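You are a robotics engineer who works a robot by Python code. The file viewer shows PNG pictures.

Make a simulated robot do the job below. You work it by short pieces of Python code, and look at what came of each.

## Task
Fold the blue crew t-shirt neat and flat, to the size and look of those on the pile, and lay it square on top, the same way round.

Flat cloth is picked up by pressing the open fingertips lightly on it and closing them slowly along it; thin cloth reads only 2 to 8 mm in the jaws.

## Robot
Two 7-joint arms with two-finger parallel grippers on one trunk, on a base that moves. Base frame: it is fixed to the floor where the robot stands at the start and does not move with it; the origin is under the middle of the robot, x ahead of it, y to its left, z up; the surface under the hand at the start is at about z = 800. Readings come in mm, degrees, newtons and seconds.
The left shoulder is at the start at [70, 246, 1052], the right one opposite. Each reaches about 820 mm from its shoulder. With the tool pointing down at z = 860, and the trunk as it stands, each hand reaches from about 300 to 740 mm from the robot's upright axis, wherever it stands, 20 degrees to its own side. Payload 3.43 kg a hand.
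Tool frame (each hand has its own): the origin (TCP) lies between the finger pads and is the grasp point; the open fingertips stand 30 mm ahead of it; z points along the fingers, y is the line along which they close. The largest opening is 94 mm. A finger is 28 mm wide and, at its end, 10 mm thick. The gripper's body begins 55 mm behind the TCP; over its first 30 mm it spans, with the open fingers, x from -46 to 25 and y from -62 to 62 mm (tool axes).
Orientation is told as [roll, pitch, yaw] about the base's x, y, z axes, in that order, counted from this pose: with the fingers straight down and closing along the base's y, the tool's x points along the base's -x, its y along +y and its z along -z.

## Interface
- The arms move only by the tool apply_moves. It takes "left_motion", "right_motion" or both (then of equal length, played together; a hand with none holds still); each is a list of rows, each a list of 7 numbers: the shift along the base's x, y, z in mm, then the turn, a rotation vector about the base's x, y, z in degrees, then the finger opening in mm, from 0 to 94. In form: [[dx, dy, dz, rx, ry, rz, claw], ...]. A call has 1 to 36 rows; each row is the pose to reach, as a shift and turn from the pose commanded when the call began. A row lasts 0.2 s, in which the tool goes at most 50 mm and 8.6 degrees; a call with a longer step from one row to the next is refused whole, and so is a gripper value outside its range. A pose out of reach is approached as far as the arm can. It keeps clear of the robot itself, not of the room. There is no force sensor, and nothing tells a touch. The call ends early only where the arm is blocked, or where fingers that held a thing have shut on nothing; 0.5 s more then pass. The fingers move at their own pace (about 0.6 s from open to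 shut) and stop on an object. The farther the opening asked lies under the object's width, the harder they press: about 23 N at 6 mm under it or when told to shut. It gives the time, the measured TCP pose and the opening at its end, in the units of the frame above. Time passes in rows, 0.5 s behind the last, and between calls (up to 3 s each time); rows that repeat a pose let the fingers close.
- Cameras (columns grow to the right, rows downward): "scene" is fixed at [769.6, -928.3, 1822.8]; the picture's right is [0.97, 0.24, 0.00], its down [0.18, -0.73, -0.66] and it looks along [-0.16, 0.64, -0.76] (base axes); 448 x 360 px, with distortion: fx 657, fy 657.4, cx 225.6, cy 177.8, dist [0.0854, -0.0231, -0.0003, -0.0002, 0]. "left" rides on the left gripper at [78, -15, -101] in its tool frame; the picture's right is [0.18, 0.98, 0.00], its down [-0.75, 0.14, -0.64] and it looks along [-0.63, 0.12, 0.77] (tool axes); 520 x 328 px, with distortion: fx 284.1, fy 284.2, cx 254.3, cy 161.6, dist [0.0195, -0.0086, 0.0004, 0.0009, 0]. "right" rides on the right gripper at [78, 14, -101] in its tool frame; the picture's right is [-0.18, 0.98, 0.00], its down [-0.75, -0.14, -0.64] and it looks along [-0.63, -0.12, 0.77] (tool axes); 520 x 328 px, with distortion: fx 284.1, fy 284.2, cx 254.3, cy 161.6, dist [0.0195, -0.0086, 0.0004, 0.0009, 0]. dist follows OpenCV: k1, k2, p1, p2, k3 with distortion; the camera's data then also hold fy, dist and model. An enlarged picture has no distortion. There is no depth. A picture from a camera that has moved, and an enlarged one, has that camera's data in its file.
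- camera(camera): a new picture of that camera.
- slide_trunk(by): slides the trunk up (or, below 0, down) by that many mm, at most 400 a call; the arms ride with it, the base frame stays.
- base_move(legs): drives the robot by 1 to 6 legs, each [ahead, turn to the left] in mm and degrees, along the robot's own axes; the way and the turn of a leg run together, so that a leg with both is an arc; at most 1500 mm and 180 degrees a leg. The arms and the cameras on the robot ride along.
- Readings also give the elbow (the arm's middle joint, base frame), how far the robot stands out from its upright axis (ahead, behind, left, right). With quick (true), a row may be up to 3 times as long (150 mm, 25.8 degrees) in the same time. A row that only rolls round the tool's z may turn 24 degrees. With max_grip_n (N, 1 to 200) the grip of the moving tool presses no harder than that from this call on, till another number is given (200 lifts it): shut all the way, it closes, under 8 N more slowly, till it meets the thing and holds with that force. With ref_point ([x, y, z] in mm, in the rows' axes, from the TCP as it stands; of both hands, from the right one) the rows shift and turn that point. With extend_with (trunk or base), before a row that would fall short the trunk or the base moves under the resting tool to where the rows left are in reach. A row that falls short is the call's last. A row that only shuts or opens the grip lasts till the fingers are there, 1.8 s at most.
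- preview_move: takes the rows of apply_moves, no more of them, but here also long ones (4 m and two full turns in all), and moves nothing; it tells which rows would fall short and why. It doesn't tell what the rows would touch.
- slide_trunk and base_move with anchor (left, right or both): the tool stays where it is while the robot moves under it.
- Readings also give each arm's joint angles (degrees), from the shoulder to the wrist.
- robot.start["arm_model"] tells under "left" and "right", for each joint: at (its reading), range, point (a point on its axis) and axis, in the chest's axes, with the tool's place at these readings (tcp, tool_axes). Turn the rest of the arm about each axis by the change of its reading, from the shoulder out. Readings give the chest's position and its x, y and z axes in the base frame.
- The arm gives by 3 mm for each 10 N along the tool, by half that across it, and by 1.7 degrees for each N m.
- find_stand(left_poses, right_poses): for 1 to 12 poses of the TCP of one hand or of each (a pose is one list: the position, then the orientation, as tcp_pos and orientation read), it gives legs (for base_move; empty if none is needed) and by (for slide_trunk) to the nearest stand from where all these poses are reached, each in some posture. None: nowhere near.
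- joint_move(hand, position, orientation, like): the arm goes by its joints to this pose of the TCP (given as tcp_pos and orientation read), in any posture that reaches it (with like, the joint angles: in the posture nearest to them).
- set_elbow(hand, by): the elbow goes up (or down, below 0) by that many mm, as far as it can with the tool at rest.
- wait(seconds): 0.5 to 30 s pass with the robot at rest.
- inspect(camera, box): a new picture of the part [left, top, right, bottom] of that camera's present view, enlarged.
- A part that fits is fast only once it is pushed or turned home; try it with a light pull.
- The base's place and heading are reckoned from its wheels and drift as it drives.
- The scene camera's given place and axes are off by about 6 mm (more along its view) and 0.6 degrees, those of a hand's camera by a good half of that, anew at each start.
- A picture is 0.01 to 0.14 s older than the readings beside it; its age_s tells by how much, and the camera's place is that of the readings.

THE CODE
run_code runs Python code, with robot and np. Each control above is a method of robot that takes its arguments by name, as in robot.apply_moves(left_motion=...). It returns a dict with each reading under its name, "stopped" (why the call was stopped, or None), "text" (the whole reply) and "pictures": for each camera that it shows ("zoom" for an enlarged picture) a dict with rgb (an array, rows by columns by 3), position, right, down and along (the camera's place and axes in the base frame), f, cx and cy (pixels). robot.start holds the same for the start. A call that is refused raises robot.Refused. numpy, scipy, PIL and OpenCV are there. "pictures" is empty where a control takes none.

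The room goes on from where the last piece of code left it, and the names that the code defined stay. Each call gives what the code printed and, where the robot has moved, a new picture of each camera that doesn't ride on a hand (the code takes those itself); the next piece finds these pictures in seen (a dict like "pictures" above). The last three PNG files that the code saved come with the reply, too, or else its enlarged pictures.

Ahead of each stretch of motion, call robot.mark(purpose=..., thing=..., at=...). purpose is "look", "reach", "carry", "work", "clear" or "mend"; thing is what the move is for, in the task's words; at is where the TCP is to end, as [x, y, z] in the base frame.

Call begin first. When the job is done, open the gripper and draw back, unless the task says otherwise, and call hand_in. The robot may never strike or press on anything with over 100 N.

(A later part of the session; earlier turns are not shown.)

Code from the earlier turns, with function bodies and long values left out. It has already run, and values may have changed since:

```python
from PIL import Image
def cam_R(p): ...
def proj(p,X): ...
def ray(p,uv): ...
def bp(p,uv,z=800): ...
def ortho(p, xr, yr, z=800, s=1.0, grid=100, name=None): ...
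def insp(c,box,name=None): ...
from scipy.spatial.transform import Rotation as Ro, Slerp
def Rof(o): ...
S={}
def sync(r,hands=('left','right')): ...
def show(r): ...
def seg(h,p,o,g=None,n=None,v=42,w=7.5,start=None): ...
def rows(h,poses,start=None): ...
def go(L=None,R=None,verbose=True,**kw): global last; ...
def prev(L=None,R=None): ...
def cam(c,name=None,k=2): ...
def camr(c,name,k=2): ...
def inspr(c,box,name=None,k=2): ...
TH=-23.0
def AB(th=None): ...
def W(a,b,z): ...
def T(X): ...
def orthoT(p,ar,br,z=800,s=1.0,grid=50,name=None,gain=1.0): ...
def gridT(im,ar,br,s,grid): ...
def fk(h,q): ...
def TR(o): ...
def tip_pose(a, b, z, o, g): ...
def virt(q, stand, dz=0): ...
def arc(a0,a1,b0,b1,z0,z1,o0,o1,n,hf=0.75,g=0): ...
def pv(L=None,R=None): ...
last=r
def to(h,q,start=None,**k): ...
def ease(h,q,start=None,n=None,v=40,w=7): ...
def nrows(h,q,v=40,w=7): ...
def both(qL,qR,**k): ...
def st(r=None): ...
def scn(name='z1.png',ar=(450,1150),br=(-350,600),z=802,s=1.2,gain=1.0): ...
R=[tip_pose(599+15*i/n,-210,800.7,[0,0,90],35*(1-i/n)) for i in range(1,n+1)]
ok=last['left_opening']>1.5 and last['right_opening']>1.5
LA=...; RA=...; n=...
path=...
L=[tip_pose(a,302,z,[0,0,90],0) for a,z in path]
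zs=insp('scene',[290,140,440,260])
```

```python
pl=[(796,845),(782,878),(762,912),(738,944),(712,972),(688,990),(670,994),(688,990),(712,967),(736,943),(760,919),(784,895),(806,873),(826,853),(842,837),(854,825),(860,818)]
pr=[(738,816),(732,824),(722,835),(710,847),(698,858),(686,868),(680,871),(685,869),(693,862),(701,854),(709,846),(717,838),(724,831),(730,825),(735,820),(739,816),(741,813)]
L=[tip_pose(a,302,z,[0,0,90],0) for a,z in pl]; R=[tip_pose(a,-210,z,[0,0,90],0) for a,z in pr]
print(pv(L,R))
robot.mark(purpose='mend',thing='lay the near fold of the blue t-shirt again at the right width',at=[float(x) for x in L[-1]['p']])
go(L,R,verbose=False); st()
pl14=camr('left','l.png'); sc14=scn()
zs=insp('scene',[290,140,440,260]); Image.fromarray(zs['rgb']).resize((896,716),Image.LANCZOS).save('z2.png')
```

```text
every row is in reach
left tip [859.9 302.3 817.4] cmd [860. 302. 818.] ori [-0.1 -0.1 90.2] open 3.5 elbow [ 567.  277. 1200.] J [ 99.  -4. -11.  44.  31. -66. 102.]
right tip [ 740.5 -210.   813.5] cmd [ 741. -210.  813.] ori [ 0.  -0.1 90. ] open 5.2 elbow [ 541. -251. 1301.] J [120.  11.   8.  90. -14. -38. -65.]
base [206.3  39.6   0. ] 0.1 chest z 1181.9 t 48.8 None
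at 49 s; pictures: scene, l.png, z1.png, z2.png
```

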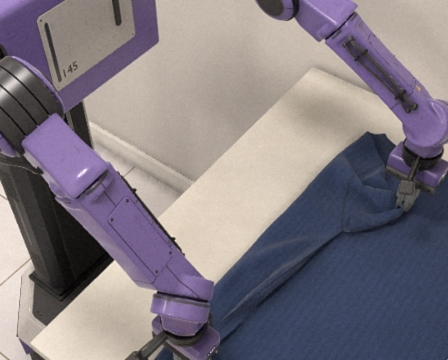

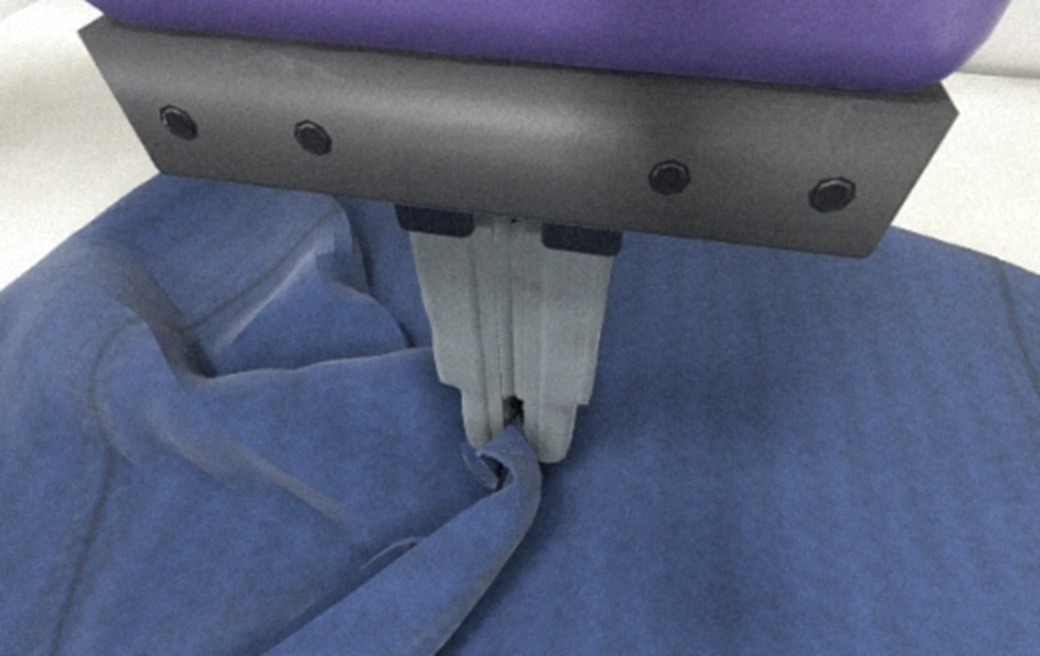

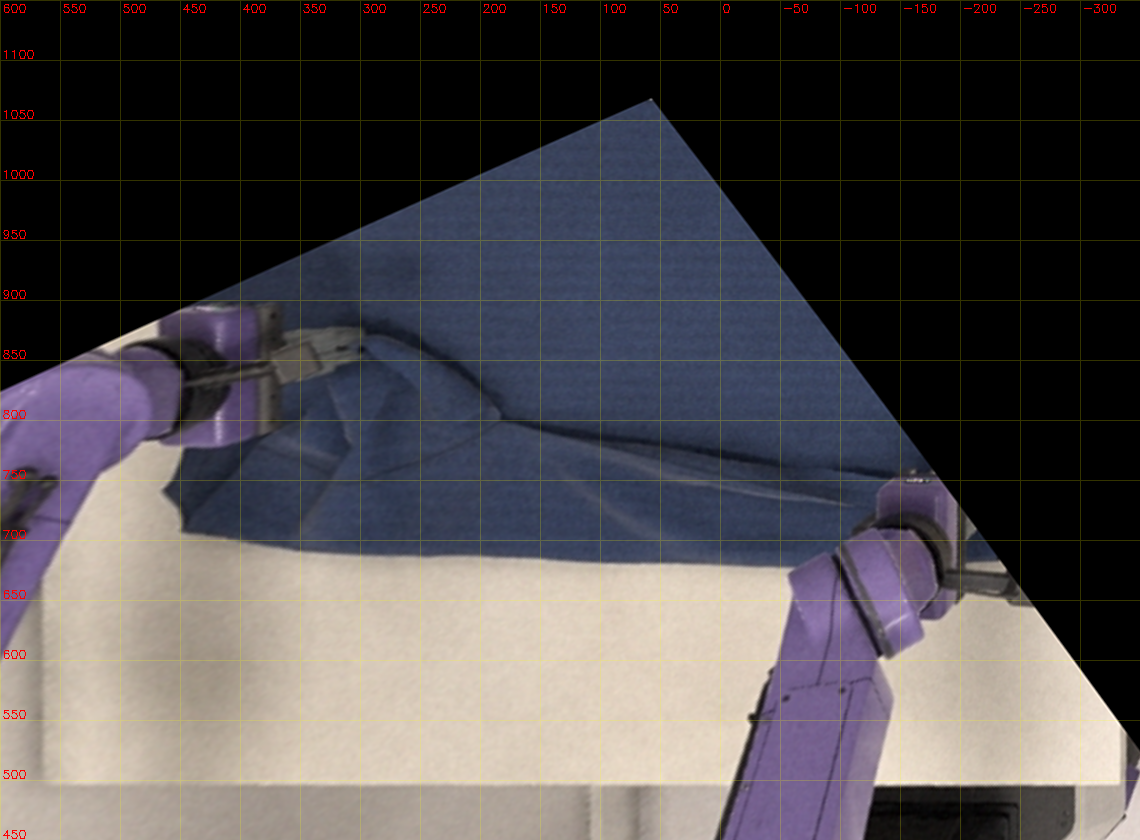

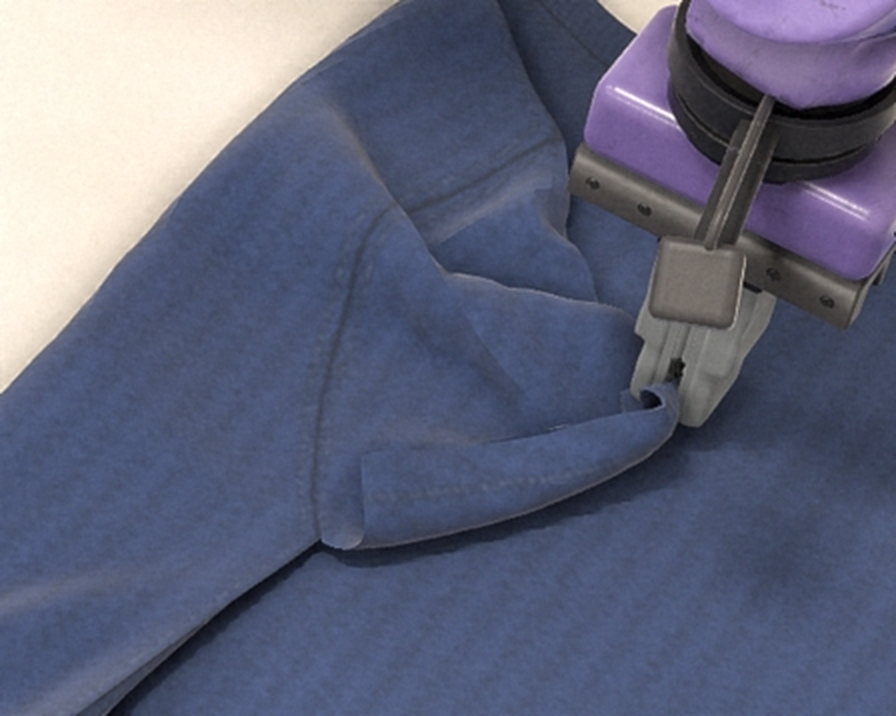

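```python
def circ(a0,r,phis): return [(a0+r*np.cos(np.radians(f)),803+r*np.sin(np.radians(f))) for f in phis]
pl=[(838,842),(808,872),(778,902),(748,932),(718,960),(684,984)]+circ(672,194,[98,110,122,133,141])+circ(672,184,[131,119,107,95])+[(688,981),(712,958),(736,934),(760,910),(784,886),(806,864),(826,844),(842,828),(853,818)]
pr=[(735,820),(725,830),(715,840),(705,850),(695,859),(686,866)]+circ(683,67,[98,110,122,133,141])+circ(683,65,[131,119,107,95])+[(688,866),(696,859),(704,851),(712,843),(720,835),(728,827),(734,821),(739,816),(742,813)]
L=[tip_pose(a,298,z,[0,0,90],0) for a,z in pl]; R=[tip_pose(a,-210,z,[0,0,90],0) for a,z in pr]
print(len(L),len(R),pv(L,R))
robot.mark(purpose='mend',thing='lay the near fold of the blue t-shirt again without the shoulder wrinkle',at=[float(x) for x in L[-1]['p']])
go(L[:11],R[:11],verbose=False); st()
sc15=scn()
```

```text
24 24 left hand would fall short: row 11 (row 11: joint 4 at its end (1 is at the shoulder); short by 8.0 mm and 0.0 degrees; another posture of the arm reaches the last pose; 
left tip [527.6 298.2 929.9] cmd [521.2 298.  925.1] ori [-0.1  0.  90.2] open 3.5 elbow [ 383.  252. 1450.] J [164.  -8.  -3. 144.  29. -25.  74.]
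right tip [ 630.3 -210.7  845.3] cmd [ 630.9 -210.   845.2] ori [ 0.  -0.1 90. ] open 4.9 elbow [ 497. -246. 1372.] J [137.   9.   2. 119. -20. -23. -64.]
base [206.3  39.6   0. ] 0.1 chest z 1181.5 t 52.3 None
at 52 s; pictures: scene, z1.png
```

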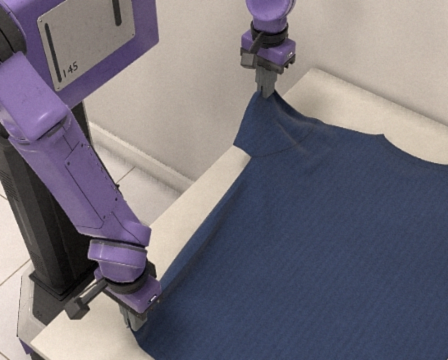

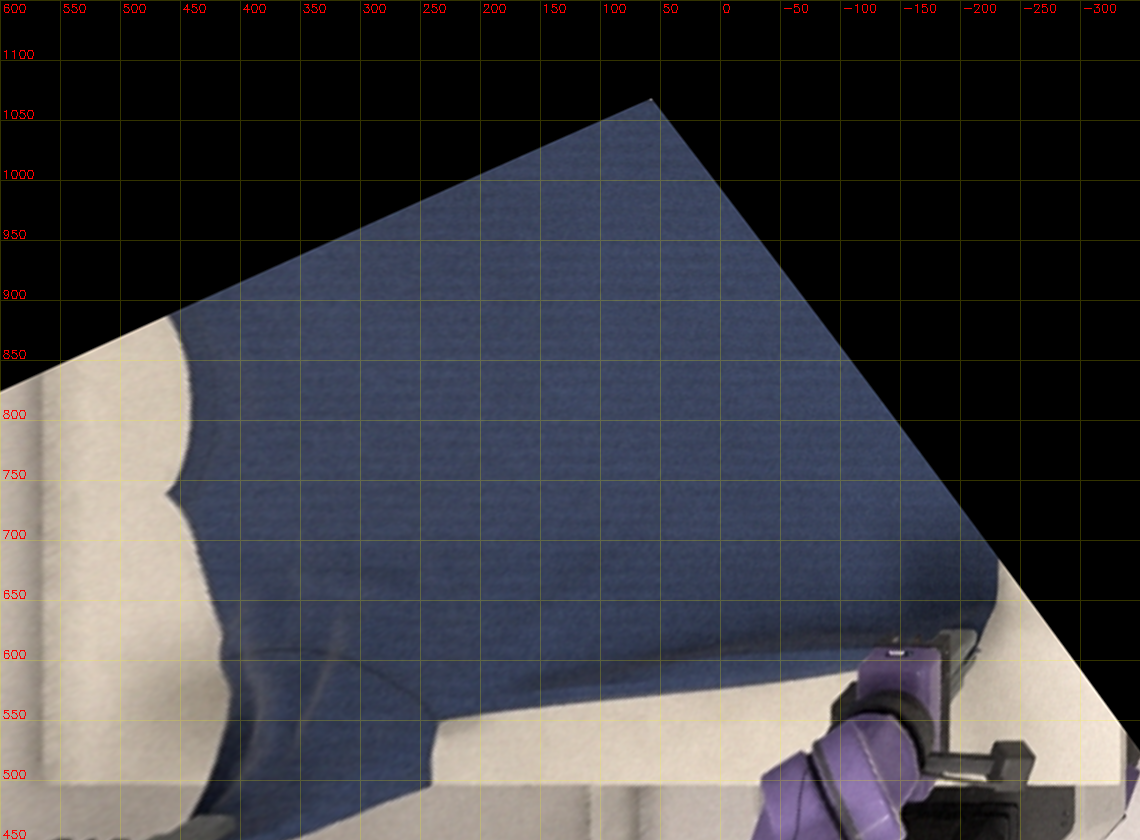

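```python
print(last['text'][:600])
t=robot.preview_move(left_motion=[[0,0,0,0,0,0,0]])['text']; print(t)
if 'every row' in t: 
    S['left']['p']=np.array(last['left_tcp_pos'],float)
go(L[11:15],R[11:15],verbose=False); st()
```

```text
time: 52.3
left_tcp_pos: [602.1, 68.4, 959.9]
left_orientation: [-0.1, 0.0, 67.2]
left_opening: 3.5
left_joint angles: [164.3, -7.8, -2.9, 144.1, 29.3, -25.4, 74.2]
left_elbow: [451.0, 82.0, 1450.0]
left hand out of reach, approached as far as the arm can: row 11 (row 11: joint 4 at its end (1 is at the shoulder); short by 8.0 mm and 0.0 degrees)
right_tcp_pos: [497.8, -440.3, 875.3]
right_orientation: [0.0, -0.1, 67.0]
right_opening: 4.9
right_joint angles: [137.2, 9.0, 2.4, 119.2, -19.5, -22.6, -64.3]
right_elbow: [361.0, -421.0, 1372.0]
left joints allow a turn about the tool's z of: [350.0
every row is in reach
left tip [656.3 298.  986.6] cmd [656.  298.  986.3] ori [ 0.1  0.  90.2] open 3.5 elbow [ 415.  237. 1432.] J [157. -11.  -7. 116.  32. -50.  87.]
right tip [ 676.6 -210.   867.8] cmd [ 677.3 -210.   867.8] ori [ 0.  -0.1 90. ] open 4.9 elbow [ 498. -256. 1368.] J [137.  11.   5. 110. -16. -33. -64.]
base [206.3  39.6   0. ] 0.1 chest z 1181.5 t 53.6 None
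at 54 s; pictures: scene
```

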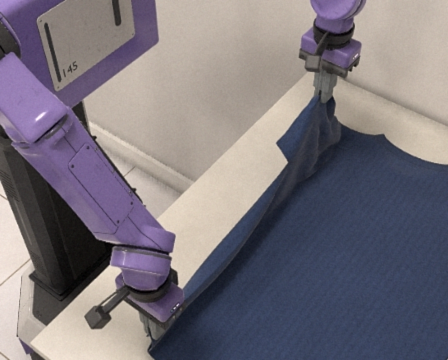

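```python
go(L[15:],R[15:],verbose=False); st()
pl16=camr('left','l.png'); sc16=scn()
zs=insp('scene',[290,130,440,250]); Image.fromarray(zs['rgb']).resize((896,716),Image.LANCZOS).save('z2.png')
```

```text
left tip [853.1 298.2 818.5] cmd [853. 298. 818.] ori [ 0.1 -0.1 90.2] open 3.5 elbow [ 566.  272. 1210.] J [101.  -5. -12.  48.  32. -64. 101.]
right tip [ 741.1 -210.   813.4] cmd [ 742. -210.  813.] ori [ 0.  -0.1 90. ] open 5.2 elbow [ 541. -254. 1300.] J [120.  11.   8.  90. -14. -38. -65.]
base [206.3  39.6   0. ] 0.1 chest z 1181.6 t 56.7 None
at 59 s; pictures: scene, l.png, z1.png, z2.png
```

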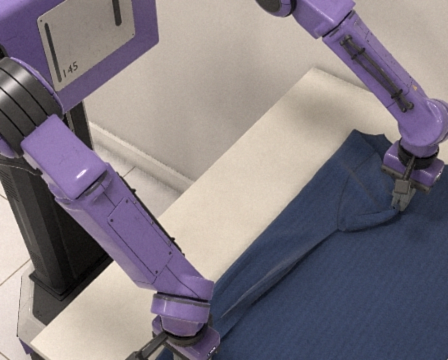

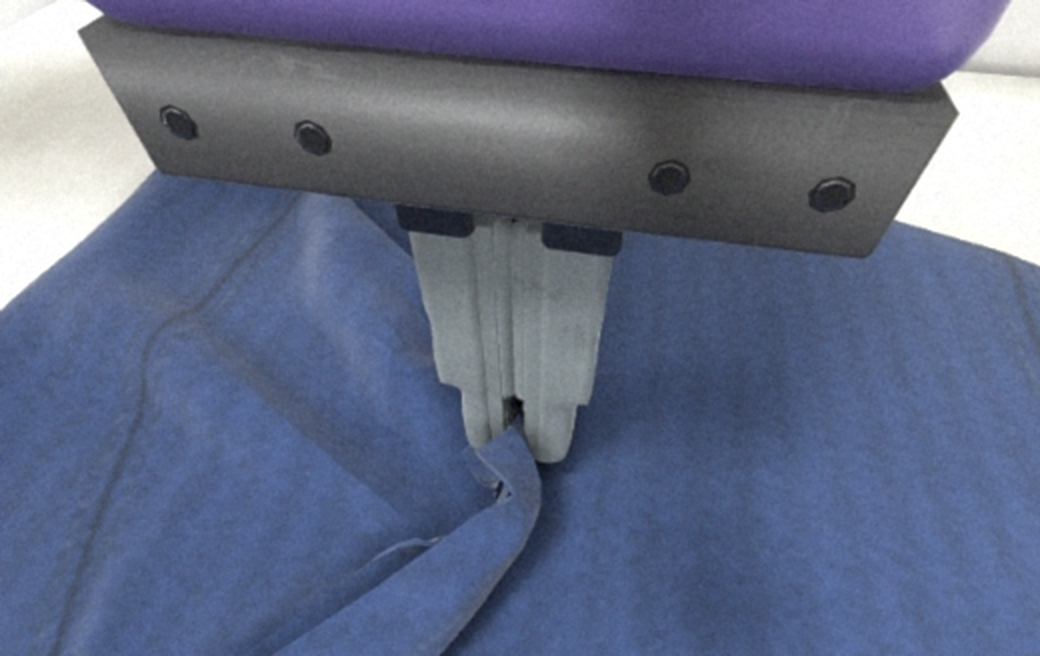

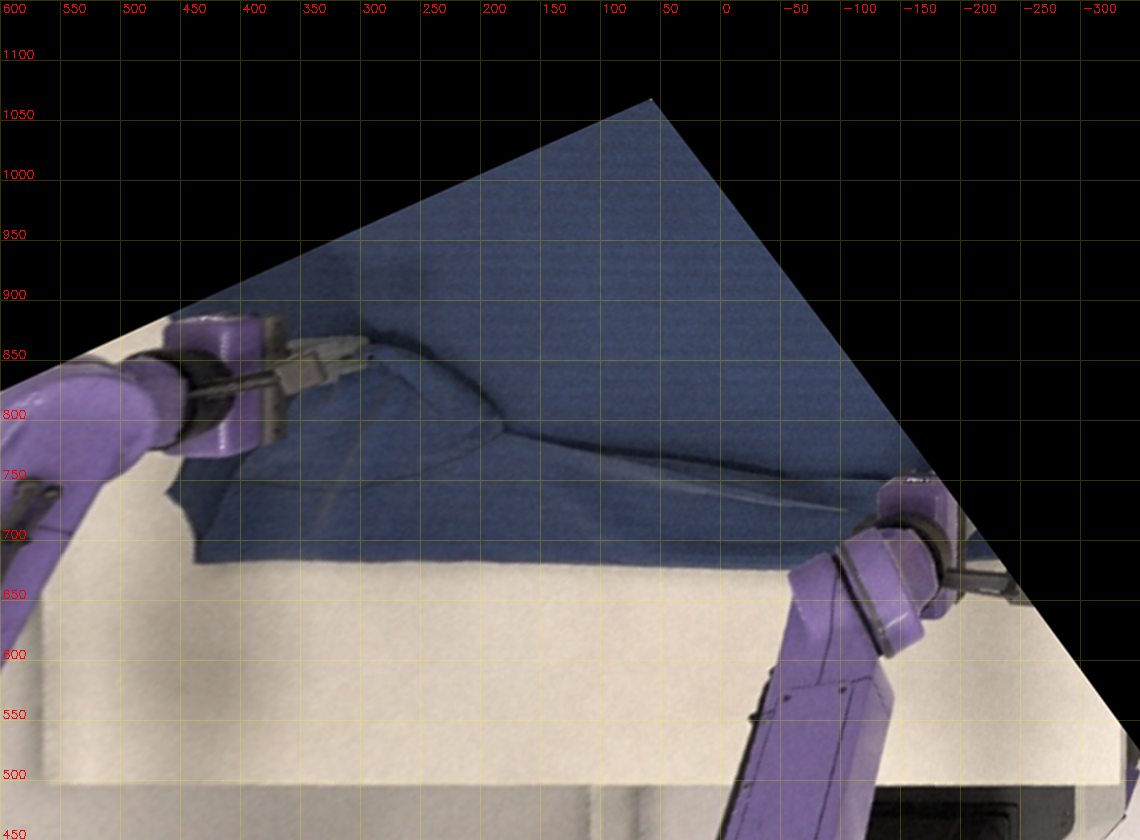

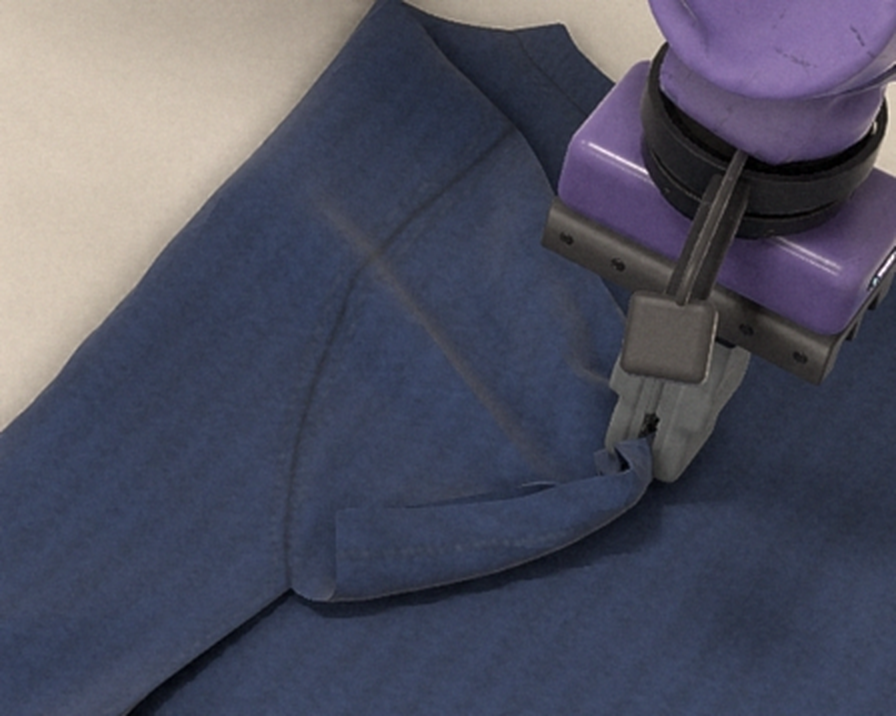

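```python
rel=[(3,0,8),(8,-1,16),(14,-2,26),(22,-3,36),(36,-3,40),(52,-2,40),(66,4,40),(74,25,40),(76,60,44)]
L=[tip_pose(853+da*0.9,298,816+dz,[0,-min(12,da*0.25)*0,90],g) for da,dz,g in rel]
R=[tip_pose(742+da,-210,813+dz,[0,0,90],g) for da,dz,g in rel]
# lean the left hand a little forward so that it keeps its reach
def lean(a,b,z,yaw,pitch,g,roll=0):
    Rr=Ro.from_euler('z',TH,degrees=True)*Ro.from_euler('y',pitch,degrees=True)*Ro.from_euler('x',roll,degrees=True)*Ro.from_euler('z',yaw,degrees=True)
    return dict(p=W(a,b,z)-30*Rr.apply([0,0,-1.]),R=Rr,g=g)
L=[lean(853+da,298,816+dz,90,-da*0.2,g) for da,dz,g in rel]
print(pv(L,R))
robot.mark(purpose='clear',thing='near fold of the blue t-shirt',at=[float(x) for x in L[-1]['p']])
go(L,R,verbose=False); st()
pr17=camr('right','r.png'); sc17=scn()
zs=insp('scene',[290,130,440,250]); Image.fromarray(zs['rgb']).resize((896,716),Image.LANCZOS).save('z2.png')
```

```text
every row is in reach
left tip [928.8 297.7 876.4] cmd [929. 298. 876.] ori [-15.    0.2  90.1] open 43.5 elbow [ 565.  274. 1221.] J [104.  -4. -12.  43.  31. -55.  98.]
right tip [ 817.3 -210.7  873.8] cmd [ 818. -210.  873.] ori [ 0.  -0.1 90. ] open 43.8 elbow [ 547. -254. 1288.] J [118.  12.  13.  70.  -7. -58. -63.]
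base [206.3  39.6   0. ] 0.1 chest z 1181.5 t 61.5 None
at 62 s; pictures: scene, r.png, z1.png, z2.png
```

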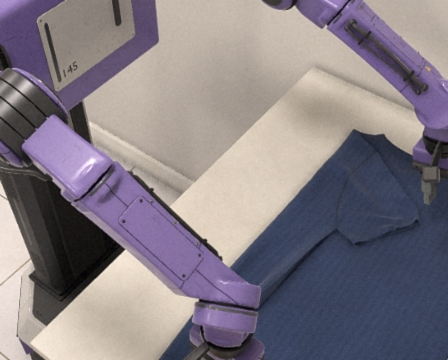

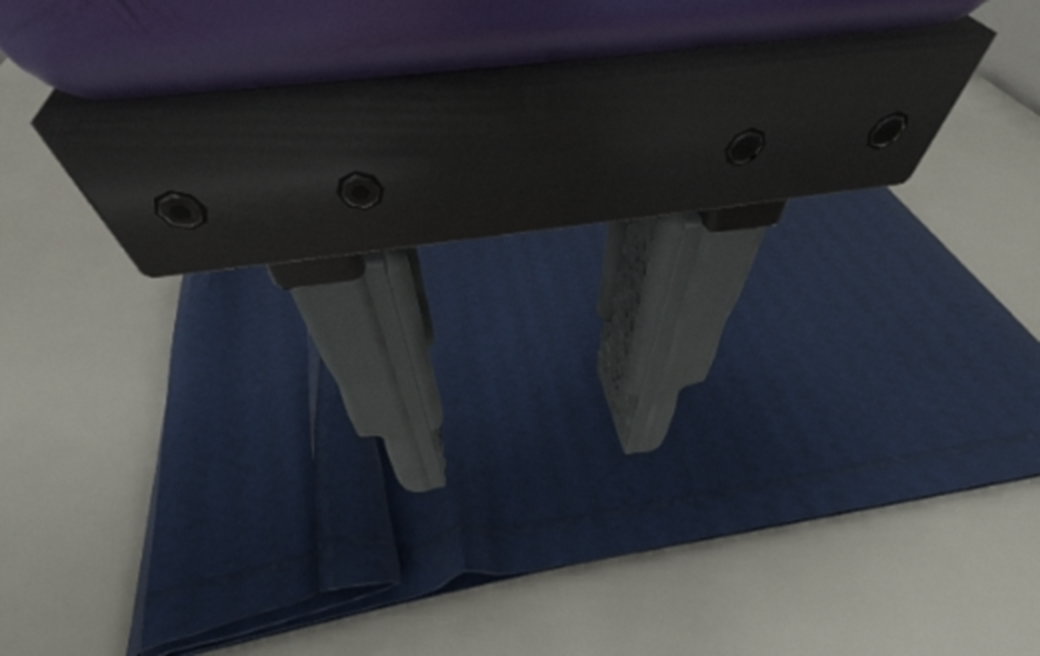

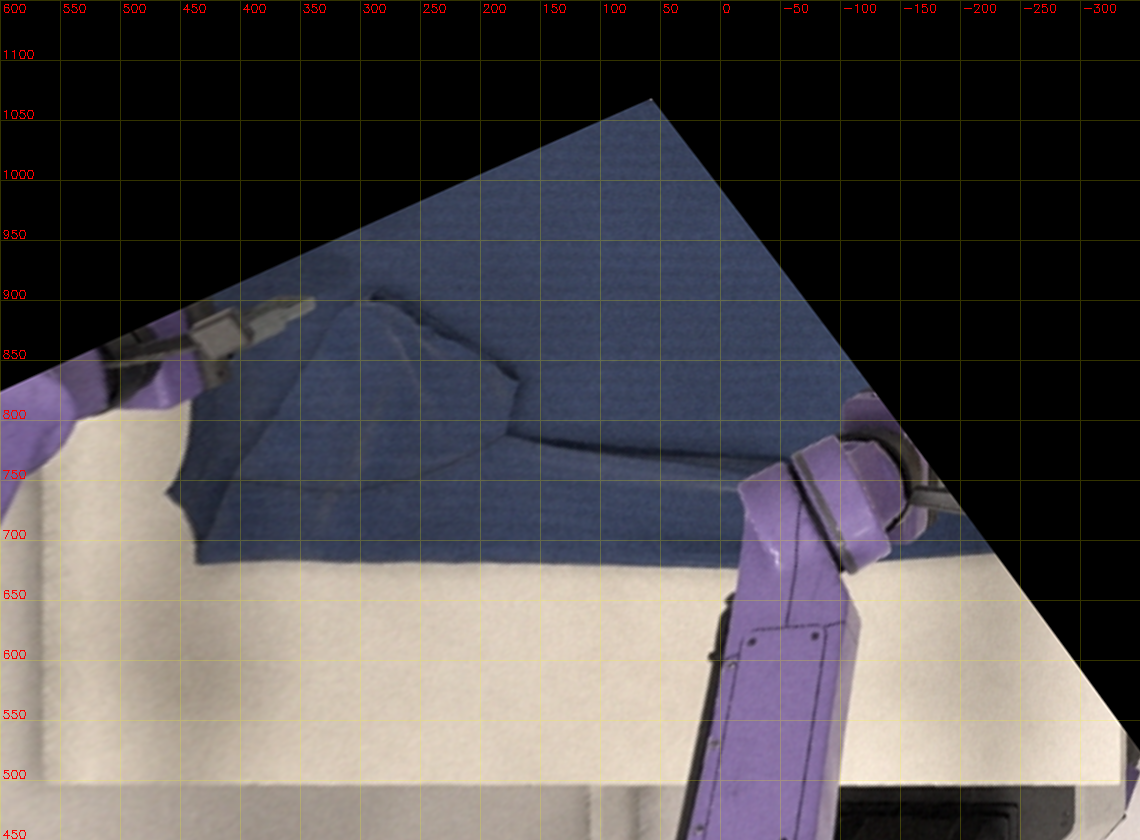

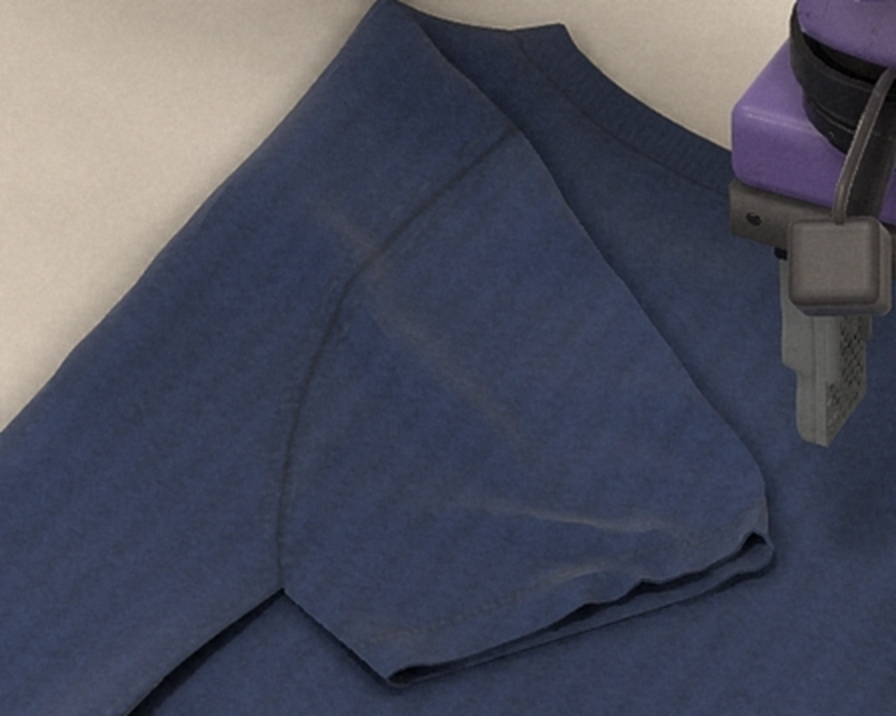

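```python
za2=inspr('right',[250,0,470,140],'z1.png')
zb2=inspr('right',[300,10,380,60],'z2.png')
zs=insp('scene',[220,220,360,332]); Image.fromarray(np.clip(zs['rgb']*1.5,0,255).astype(np.uint8)).resize((896,716),Image.LANCZOS).save('z3.png')
for n_,p_ in(('z1.png',za2),('z2.png',zb2)):
    Image.fromarray(np.clip(p_['rgb'][::-1,::-1]*2.2,0,255).astype(np.uint8)).resize((1040,656),Image.LANCZOS).save(n_)
```

```text
at 62 s; pictures: z3.png, z1.png, z2.png
```

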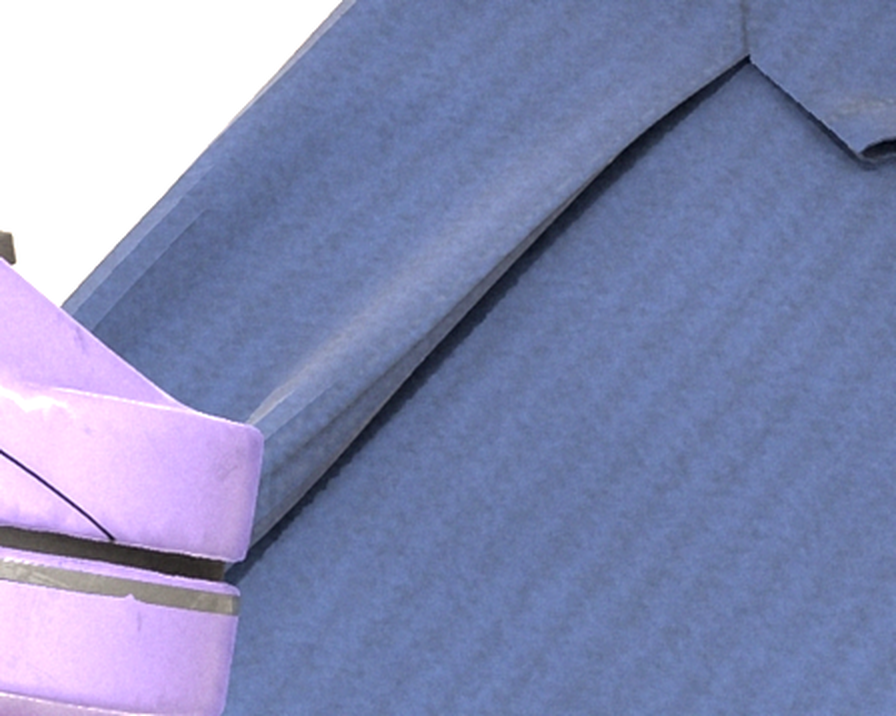

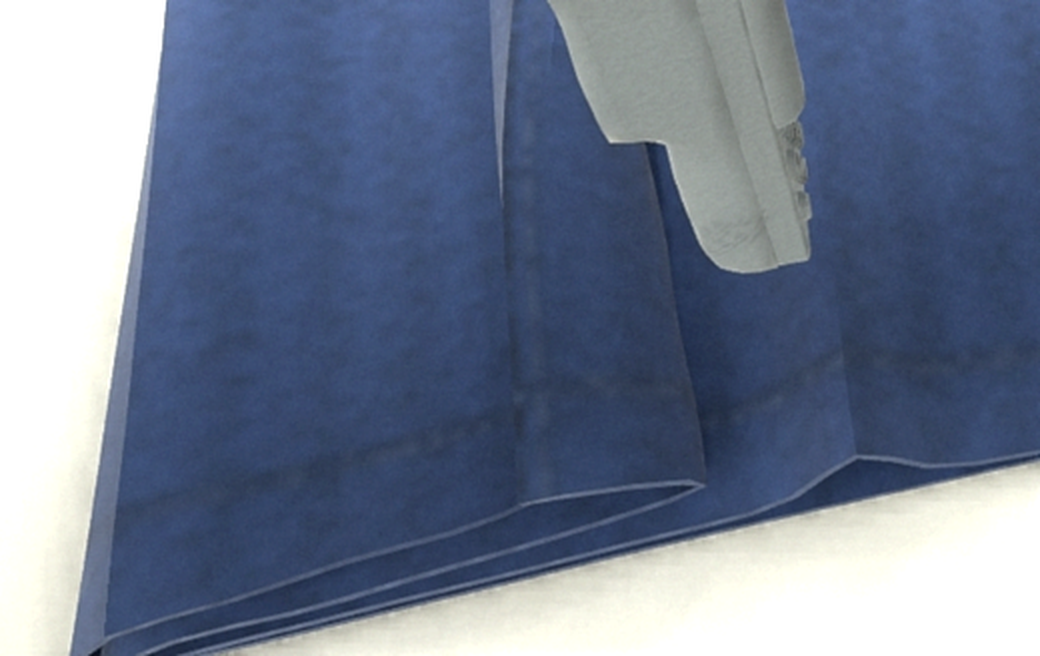

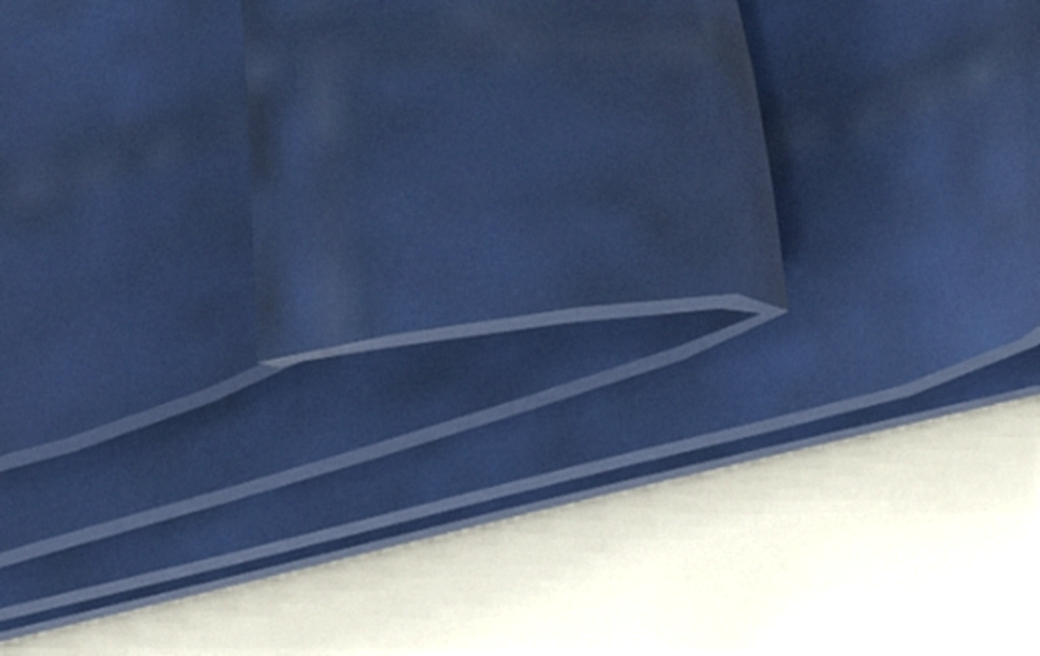

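```python
qL=tip_pose(722,365,835,[0,0,90],30); qR=tip_pose(722,-165,835,[0,0,90],30)
L,R=both(qL,qR)
L+=[tip_pose(722,365,814,[0,0,90],30),tip_pose(722,365,803.5,[0,0,90],30)]
R+=[tip_pose(722,-165,814,[0,0,90],30),tip_pose(722,-165,803.5,[0,0,90],30)]
L2=[tip_pose(722-d,365,803.5,[0,0,90],30) for d in (40,80,120)]; R2=[tip_pose(722-d,-165,803.5,[0,0,90],30) for d in (40,80,120)]
print(pv(L+L2,R+R2))
robot.mark(purpose='reach',thing='folded near side of the blue t-shirt',at=[float(x) for x in L[-1]['p']])
go(L,R,verbose=False); st()
sc18=scn()
```

```text
every row is in reach
left tip [721.4 365.1 805.1] cmd [722.  365.  803.5] ori [ 0.  -0.1 90. ] open 29.9 elbow [ 542.  301. 1301.] J [120.   1. -11.  92.  27. -35.  76.]
right tip [ 721.4 -165.3  805.9] cmd [ 722.  -165.   803.5] ori [-0.4 -0.1 89.9] open 28.7 elbow [ 543. -223. 1305.] J [121.   5.  10.  94. -15. -33. -60.]
base [206.3  39.6   0. ] 0.1 chest z 1181.6 t 63.9 None
at 64 s; pictures: scene, z1.png
```

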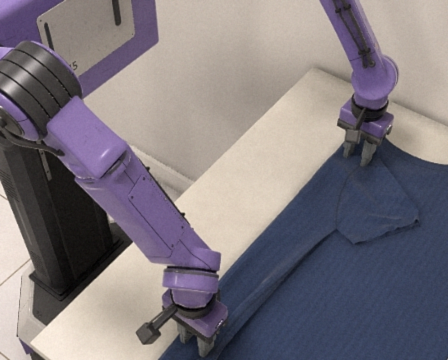

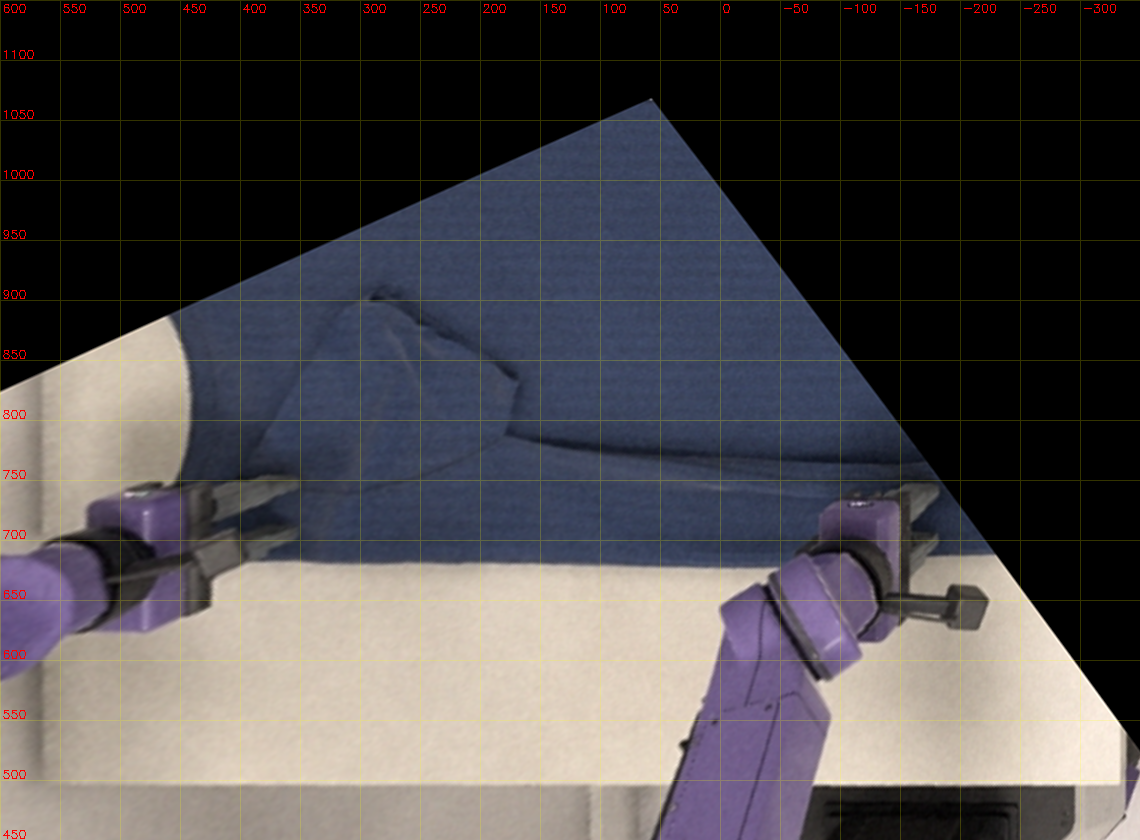

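```python
robot.mark(purpose='work',thing='draw the blue t-shirt away from the wall',at=[float(x) for x in W(602,365,834)])
ds=(5,14,25)
go([tip_pose(722-d,365,803.5,[0,0,90],30) for d in ds],[tip_pose(722-d,-165,804,[0,0,90],30) for d in ds],verbose=False); st()
sc19=scn()
```

```text
left tip [698.  365.  805.2] cmd [697.  365.  803.5] ori [-0.2  0.  90. ] open 29.9 elbow [ 536.  303. 1313.] J [122.   1. -10.  98.  26. -30.  74.]
right tip [ 697.8 -165.2  805.9] cmd [ 697. -165.  804.] ori [-0.5 -0.1 89.9] open 29.0 elbow [ 538. -220. 1316.] J [123.   5.   9. 100. -16. -29. -59.]
base [206.4  39.5   0. ] 0.1 chest z 1181.5 t 65.1 None
at 65 s; pictures: scene, z1.png
```

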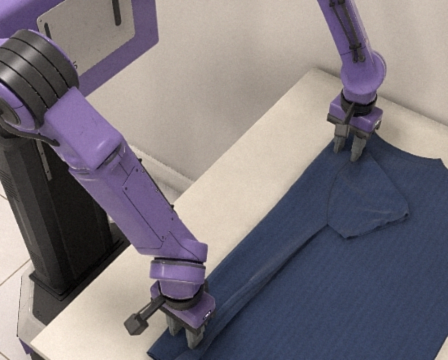

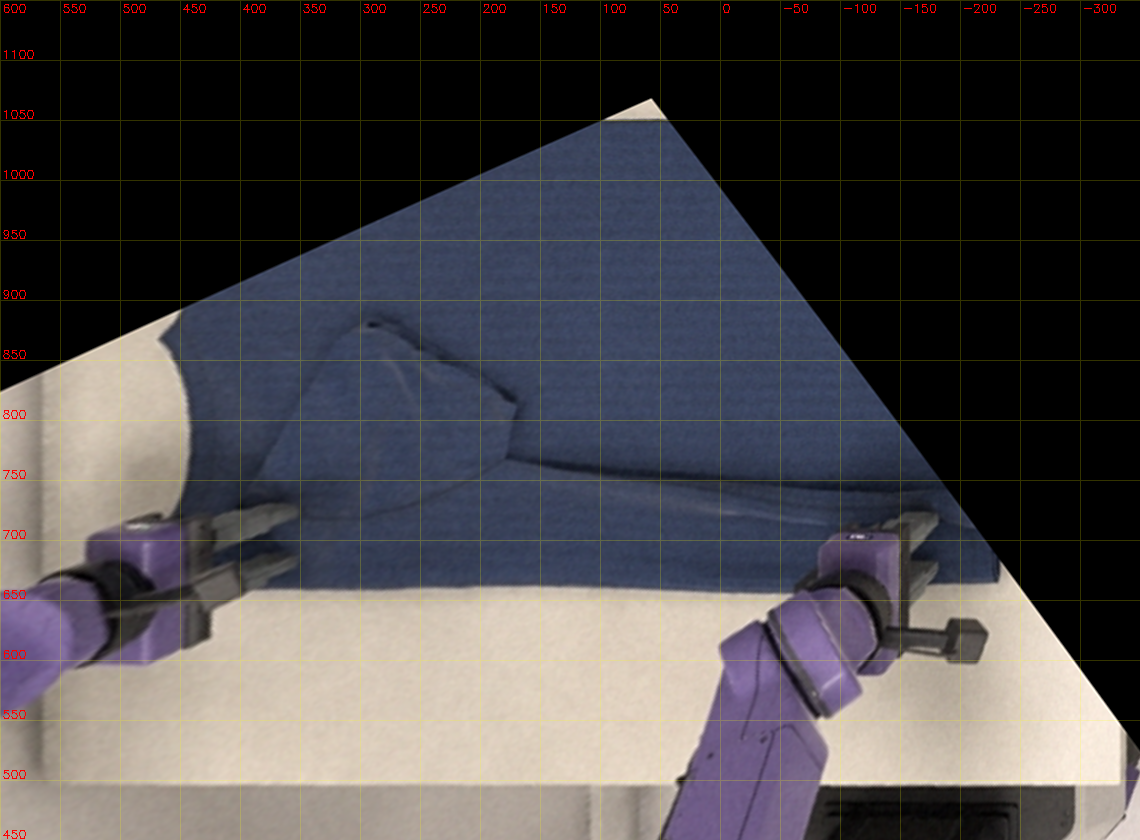

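```python
ds=(33,47,63,79,95,110,120,125)
L=[tip_pose(722-d,365,803.5,[0,0,90],30) for d in ds]; R=[tip_pose(722-d,-165,804,[0,0,90],30) for d in ds]
go(L,R,verbose=False)
L=[tip_pose(597,365,822,[0,0,90],30),tip_pose(605,360,855,[0,0,90],32)]; R=[tip_pose(597,-165,822,[0,0,90],30),tip_pose(605,-170,855,[0,0,90],32)]
qL=tip_pose(830,270,960,[0,0,90],40); qR=tip_pose(770,-230,960,[0,0,90],40)
L+=ease('left',qL,start=L[-1],n=7); R+=ease('right',qR,start=R[-1],n=7)
print(pv(L,R))
robot.mark(purpose='reach',thing='far sleeve tip and far hem corner of the blue t-shirt',at=[float(x) for x in W(980,270,990)])
go(L,R,verbose=False); st()
r=robot.base_move(legs=[[155,0]]); last=r; sync(r); st()
pl20=camr('left','l.png'); pr20=camr('right','r.png'); sc20=scn()
```

```text
every row is in reach
left tip [830.3 269.6 960. ] cmd [830. 270. 960.] ori [ 0.4 -0.2 90. ] open 38.9 elbow [ 528.  247. 1323.] J [125. -10.  -9.  66.  34. -71. 104.]
right tip [ 769.2 -230.5  959.9] cmd [ 770. -230.  960.] ori [ 0.1 -0.2 89.8] open 39.7 elbow [ 493. -271. 1368.] J [137.  15.   8.  88.  -5. -60. -63.]
base [206.3  39.6   0. ] 0.1 chest z 1181.8 t 70.3 None
left tip [986.3 268.8 958.9] cmd [986.3 268.8 958.9] ori [ 0.5 -0.2 90.1] open 38.9 elbow [ 683.  246. 1323.] J [125. -10.  -9.  66.  34. -71. 104.]
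right tip [ 926.  -231.4  958.9] cmd [ 926.  -231.4  958.9] ori [ 0.2 -0.2 89.9] open 39.7 elbow [ 649. -272. 1368.] J [137.  15.   9.  88.  -5. -60. -63.]
base [362.4  40.2   0. ] 0.6 chest z 1181.8 t 72.1 None
at 72 s; pictures: scene, l.png, r.png, z1.png
```

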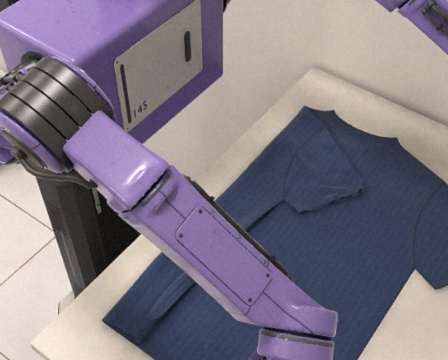

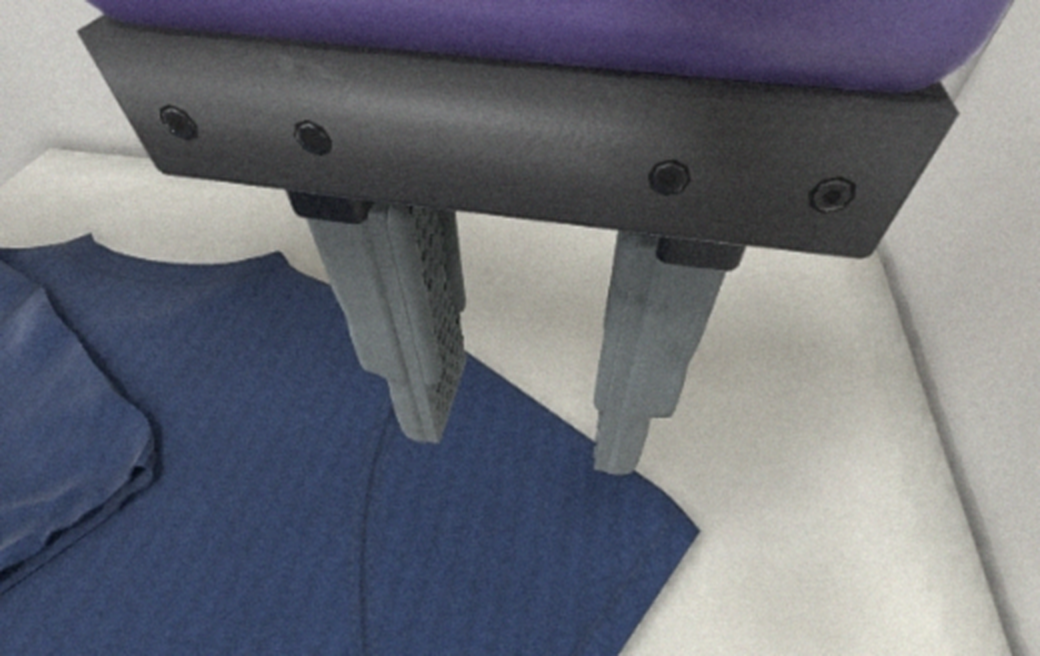

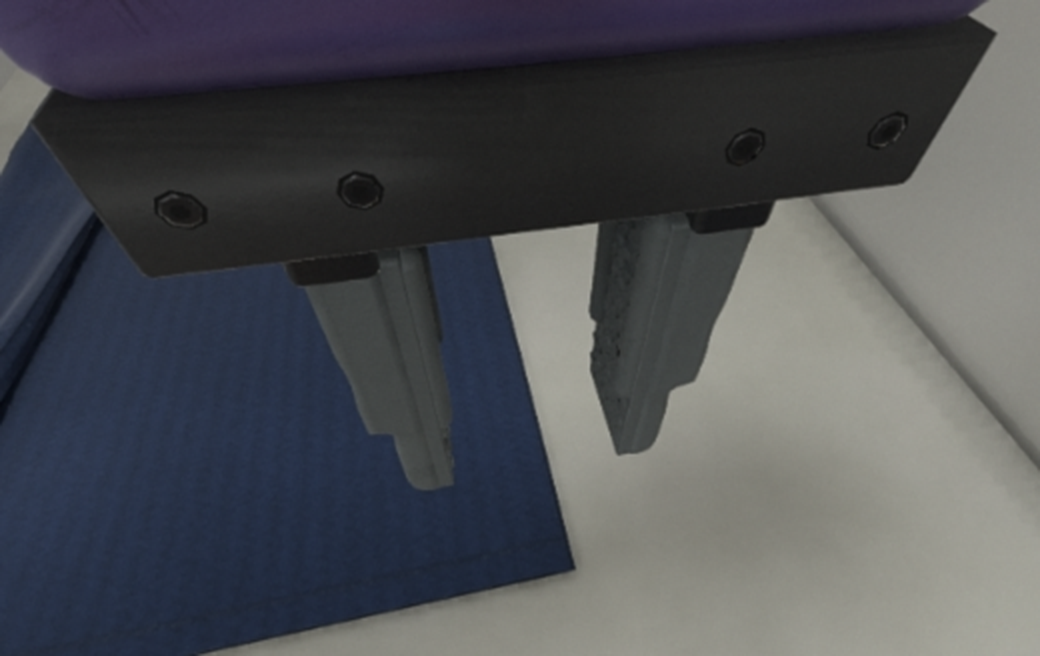

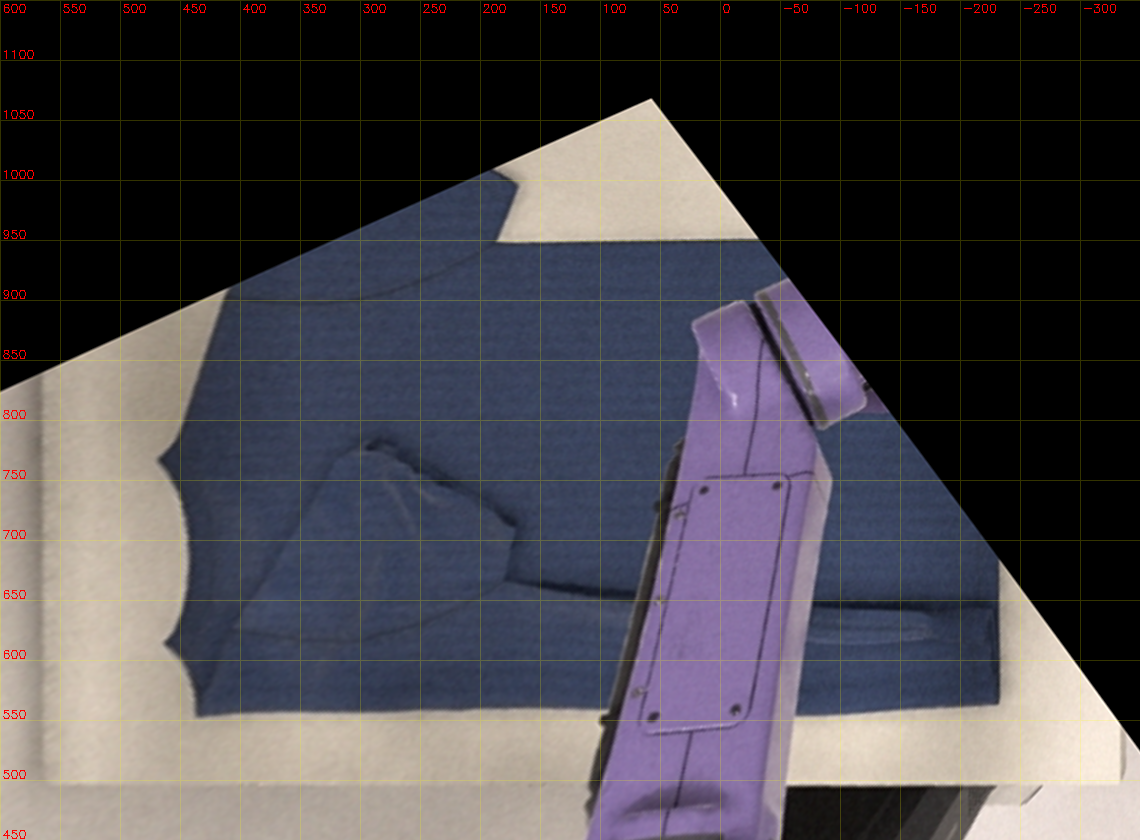

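```python
i1=orthoT(pl20,(540,1130),(180,520),z=802,s=1.6,grid=25,gain=1.2);i2=orthoT(pr20,(540,1130),(-300,40),z=802,s=1.6,grid=25,gain=1.5)
Image.fromarray(np.hstack([i1,i2])).save('z1.png')
def px(p,pts,z=802): # points from the doubled, turned picture
    pts=np.array(pts,float); uv=np.c_[519.5-(pts[:,0]+0.5)/2+0.0,327.5-(pts[:,1]+0.5)/2]
    return T(bp(p,uv,z)).round(1)
print(px(pl20,[[699,530],[280,252],[91,234]]))
print(px(pr20,[[575,568]]))
```

```text
[[1064.3  315.4  802. ]
 [ 755.4  473.2  802. ]
 [ 602.8  465.9  802. ]]
[[ 949.3 -223.8  802. ]]
at 72 s; pictures: z1.png
```

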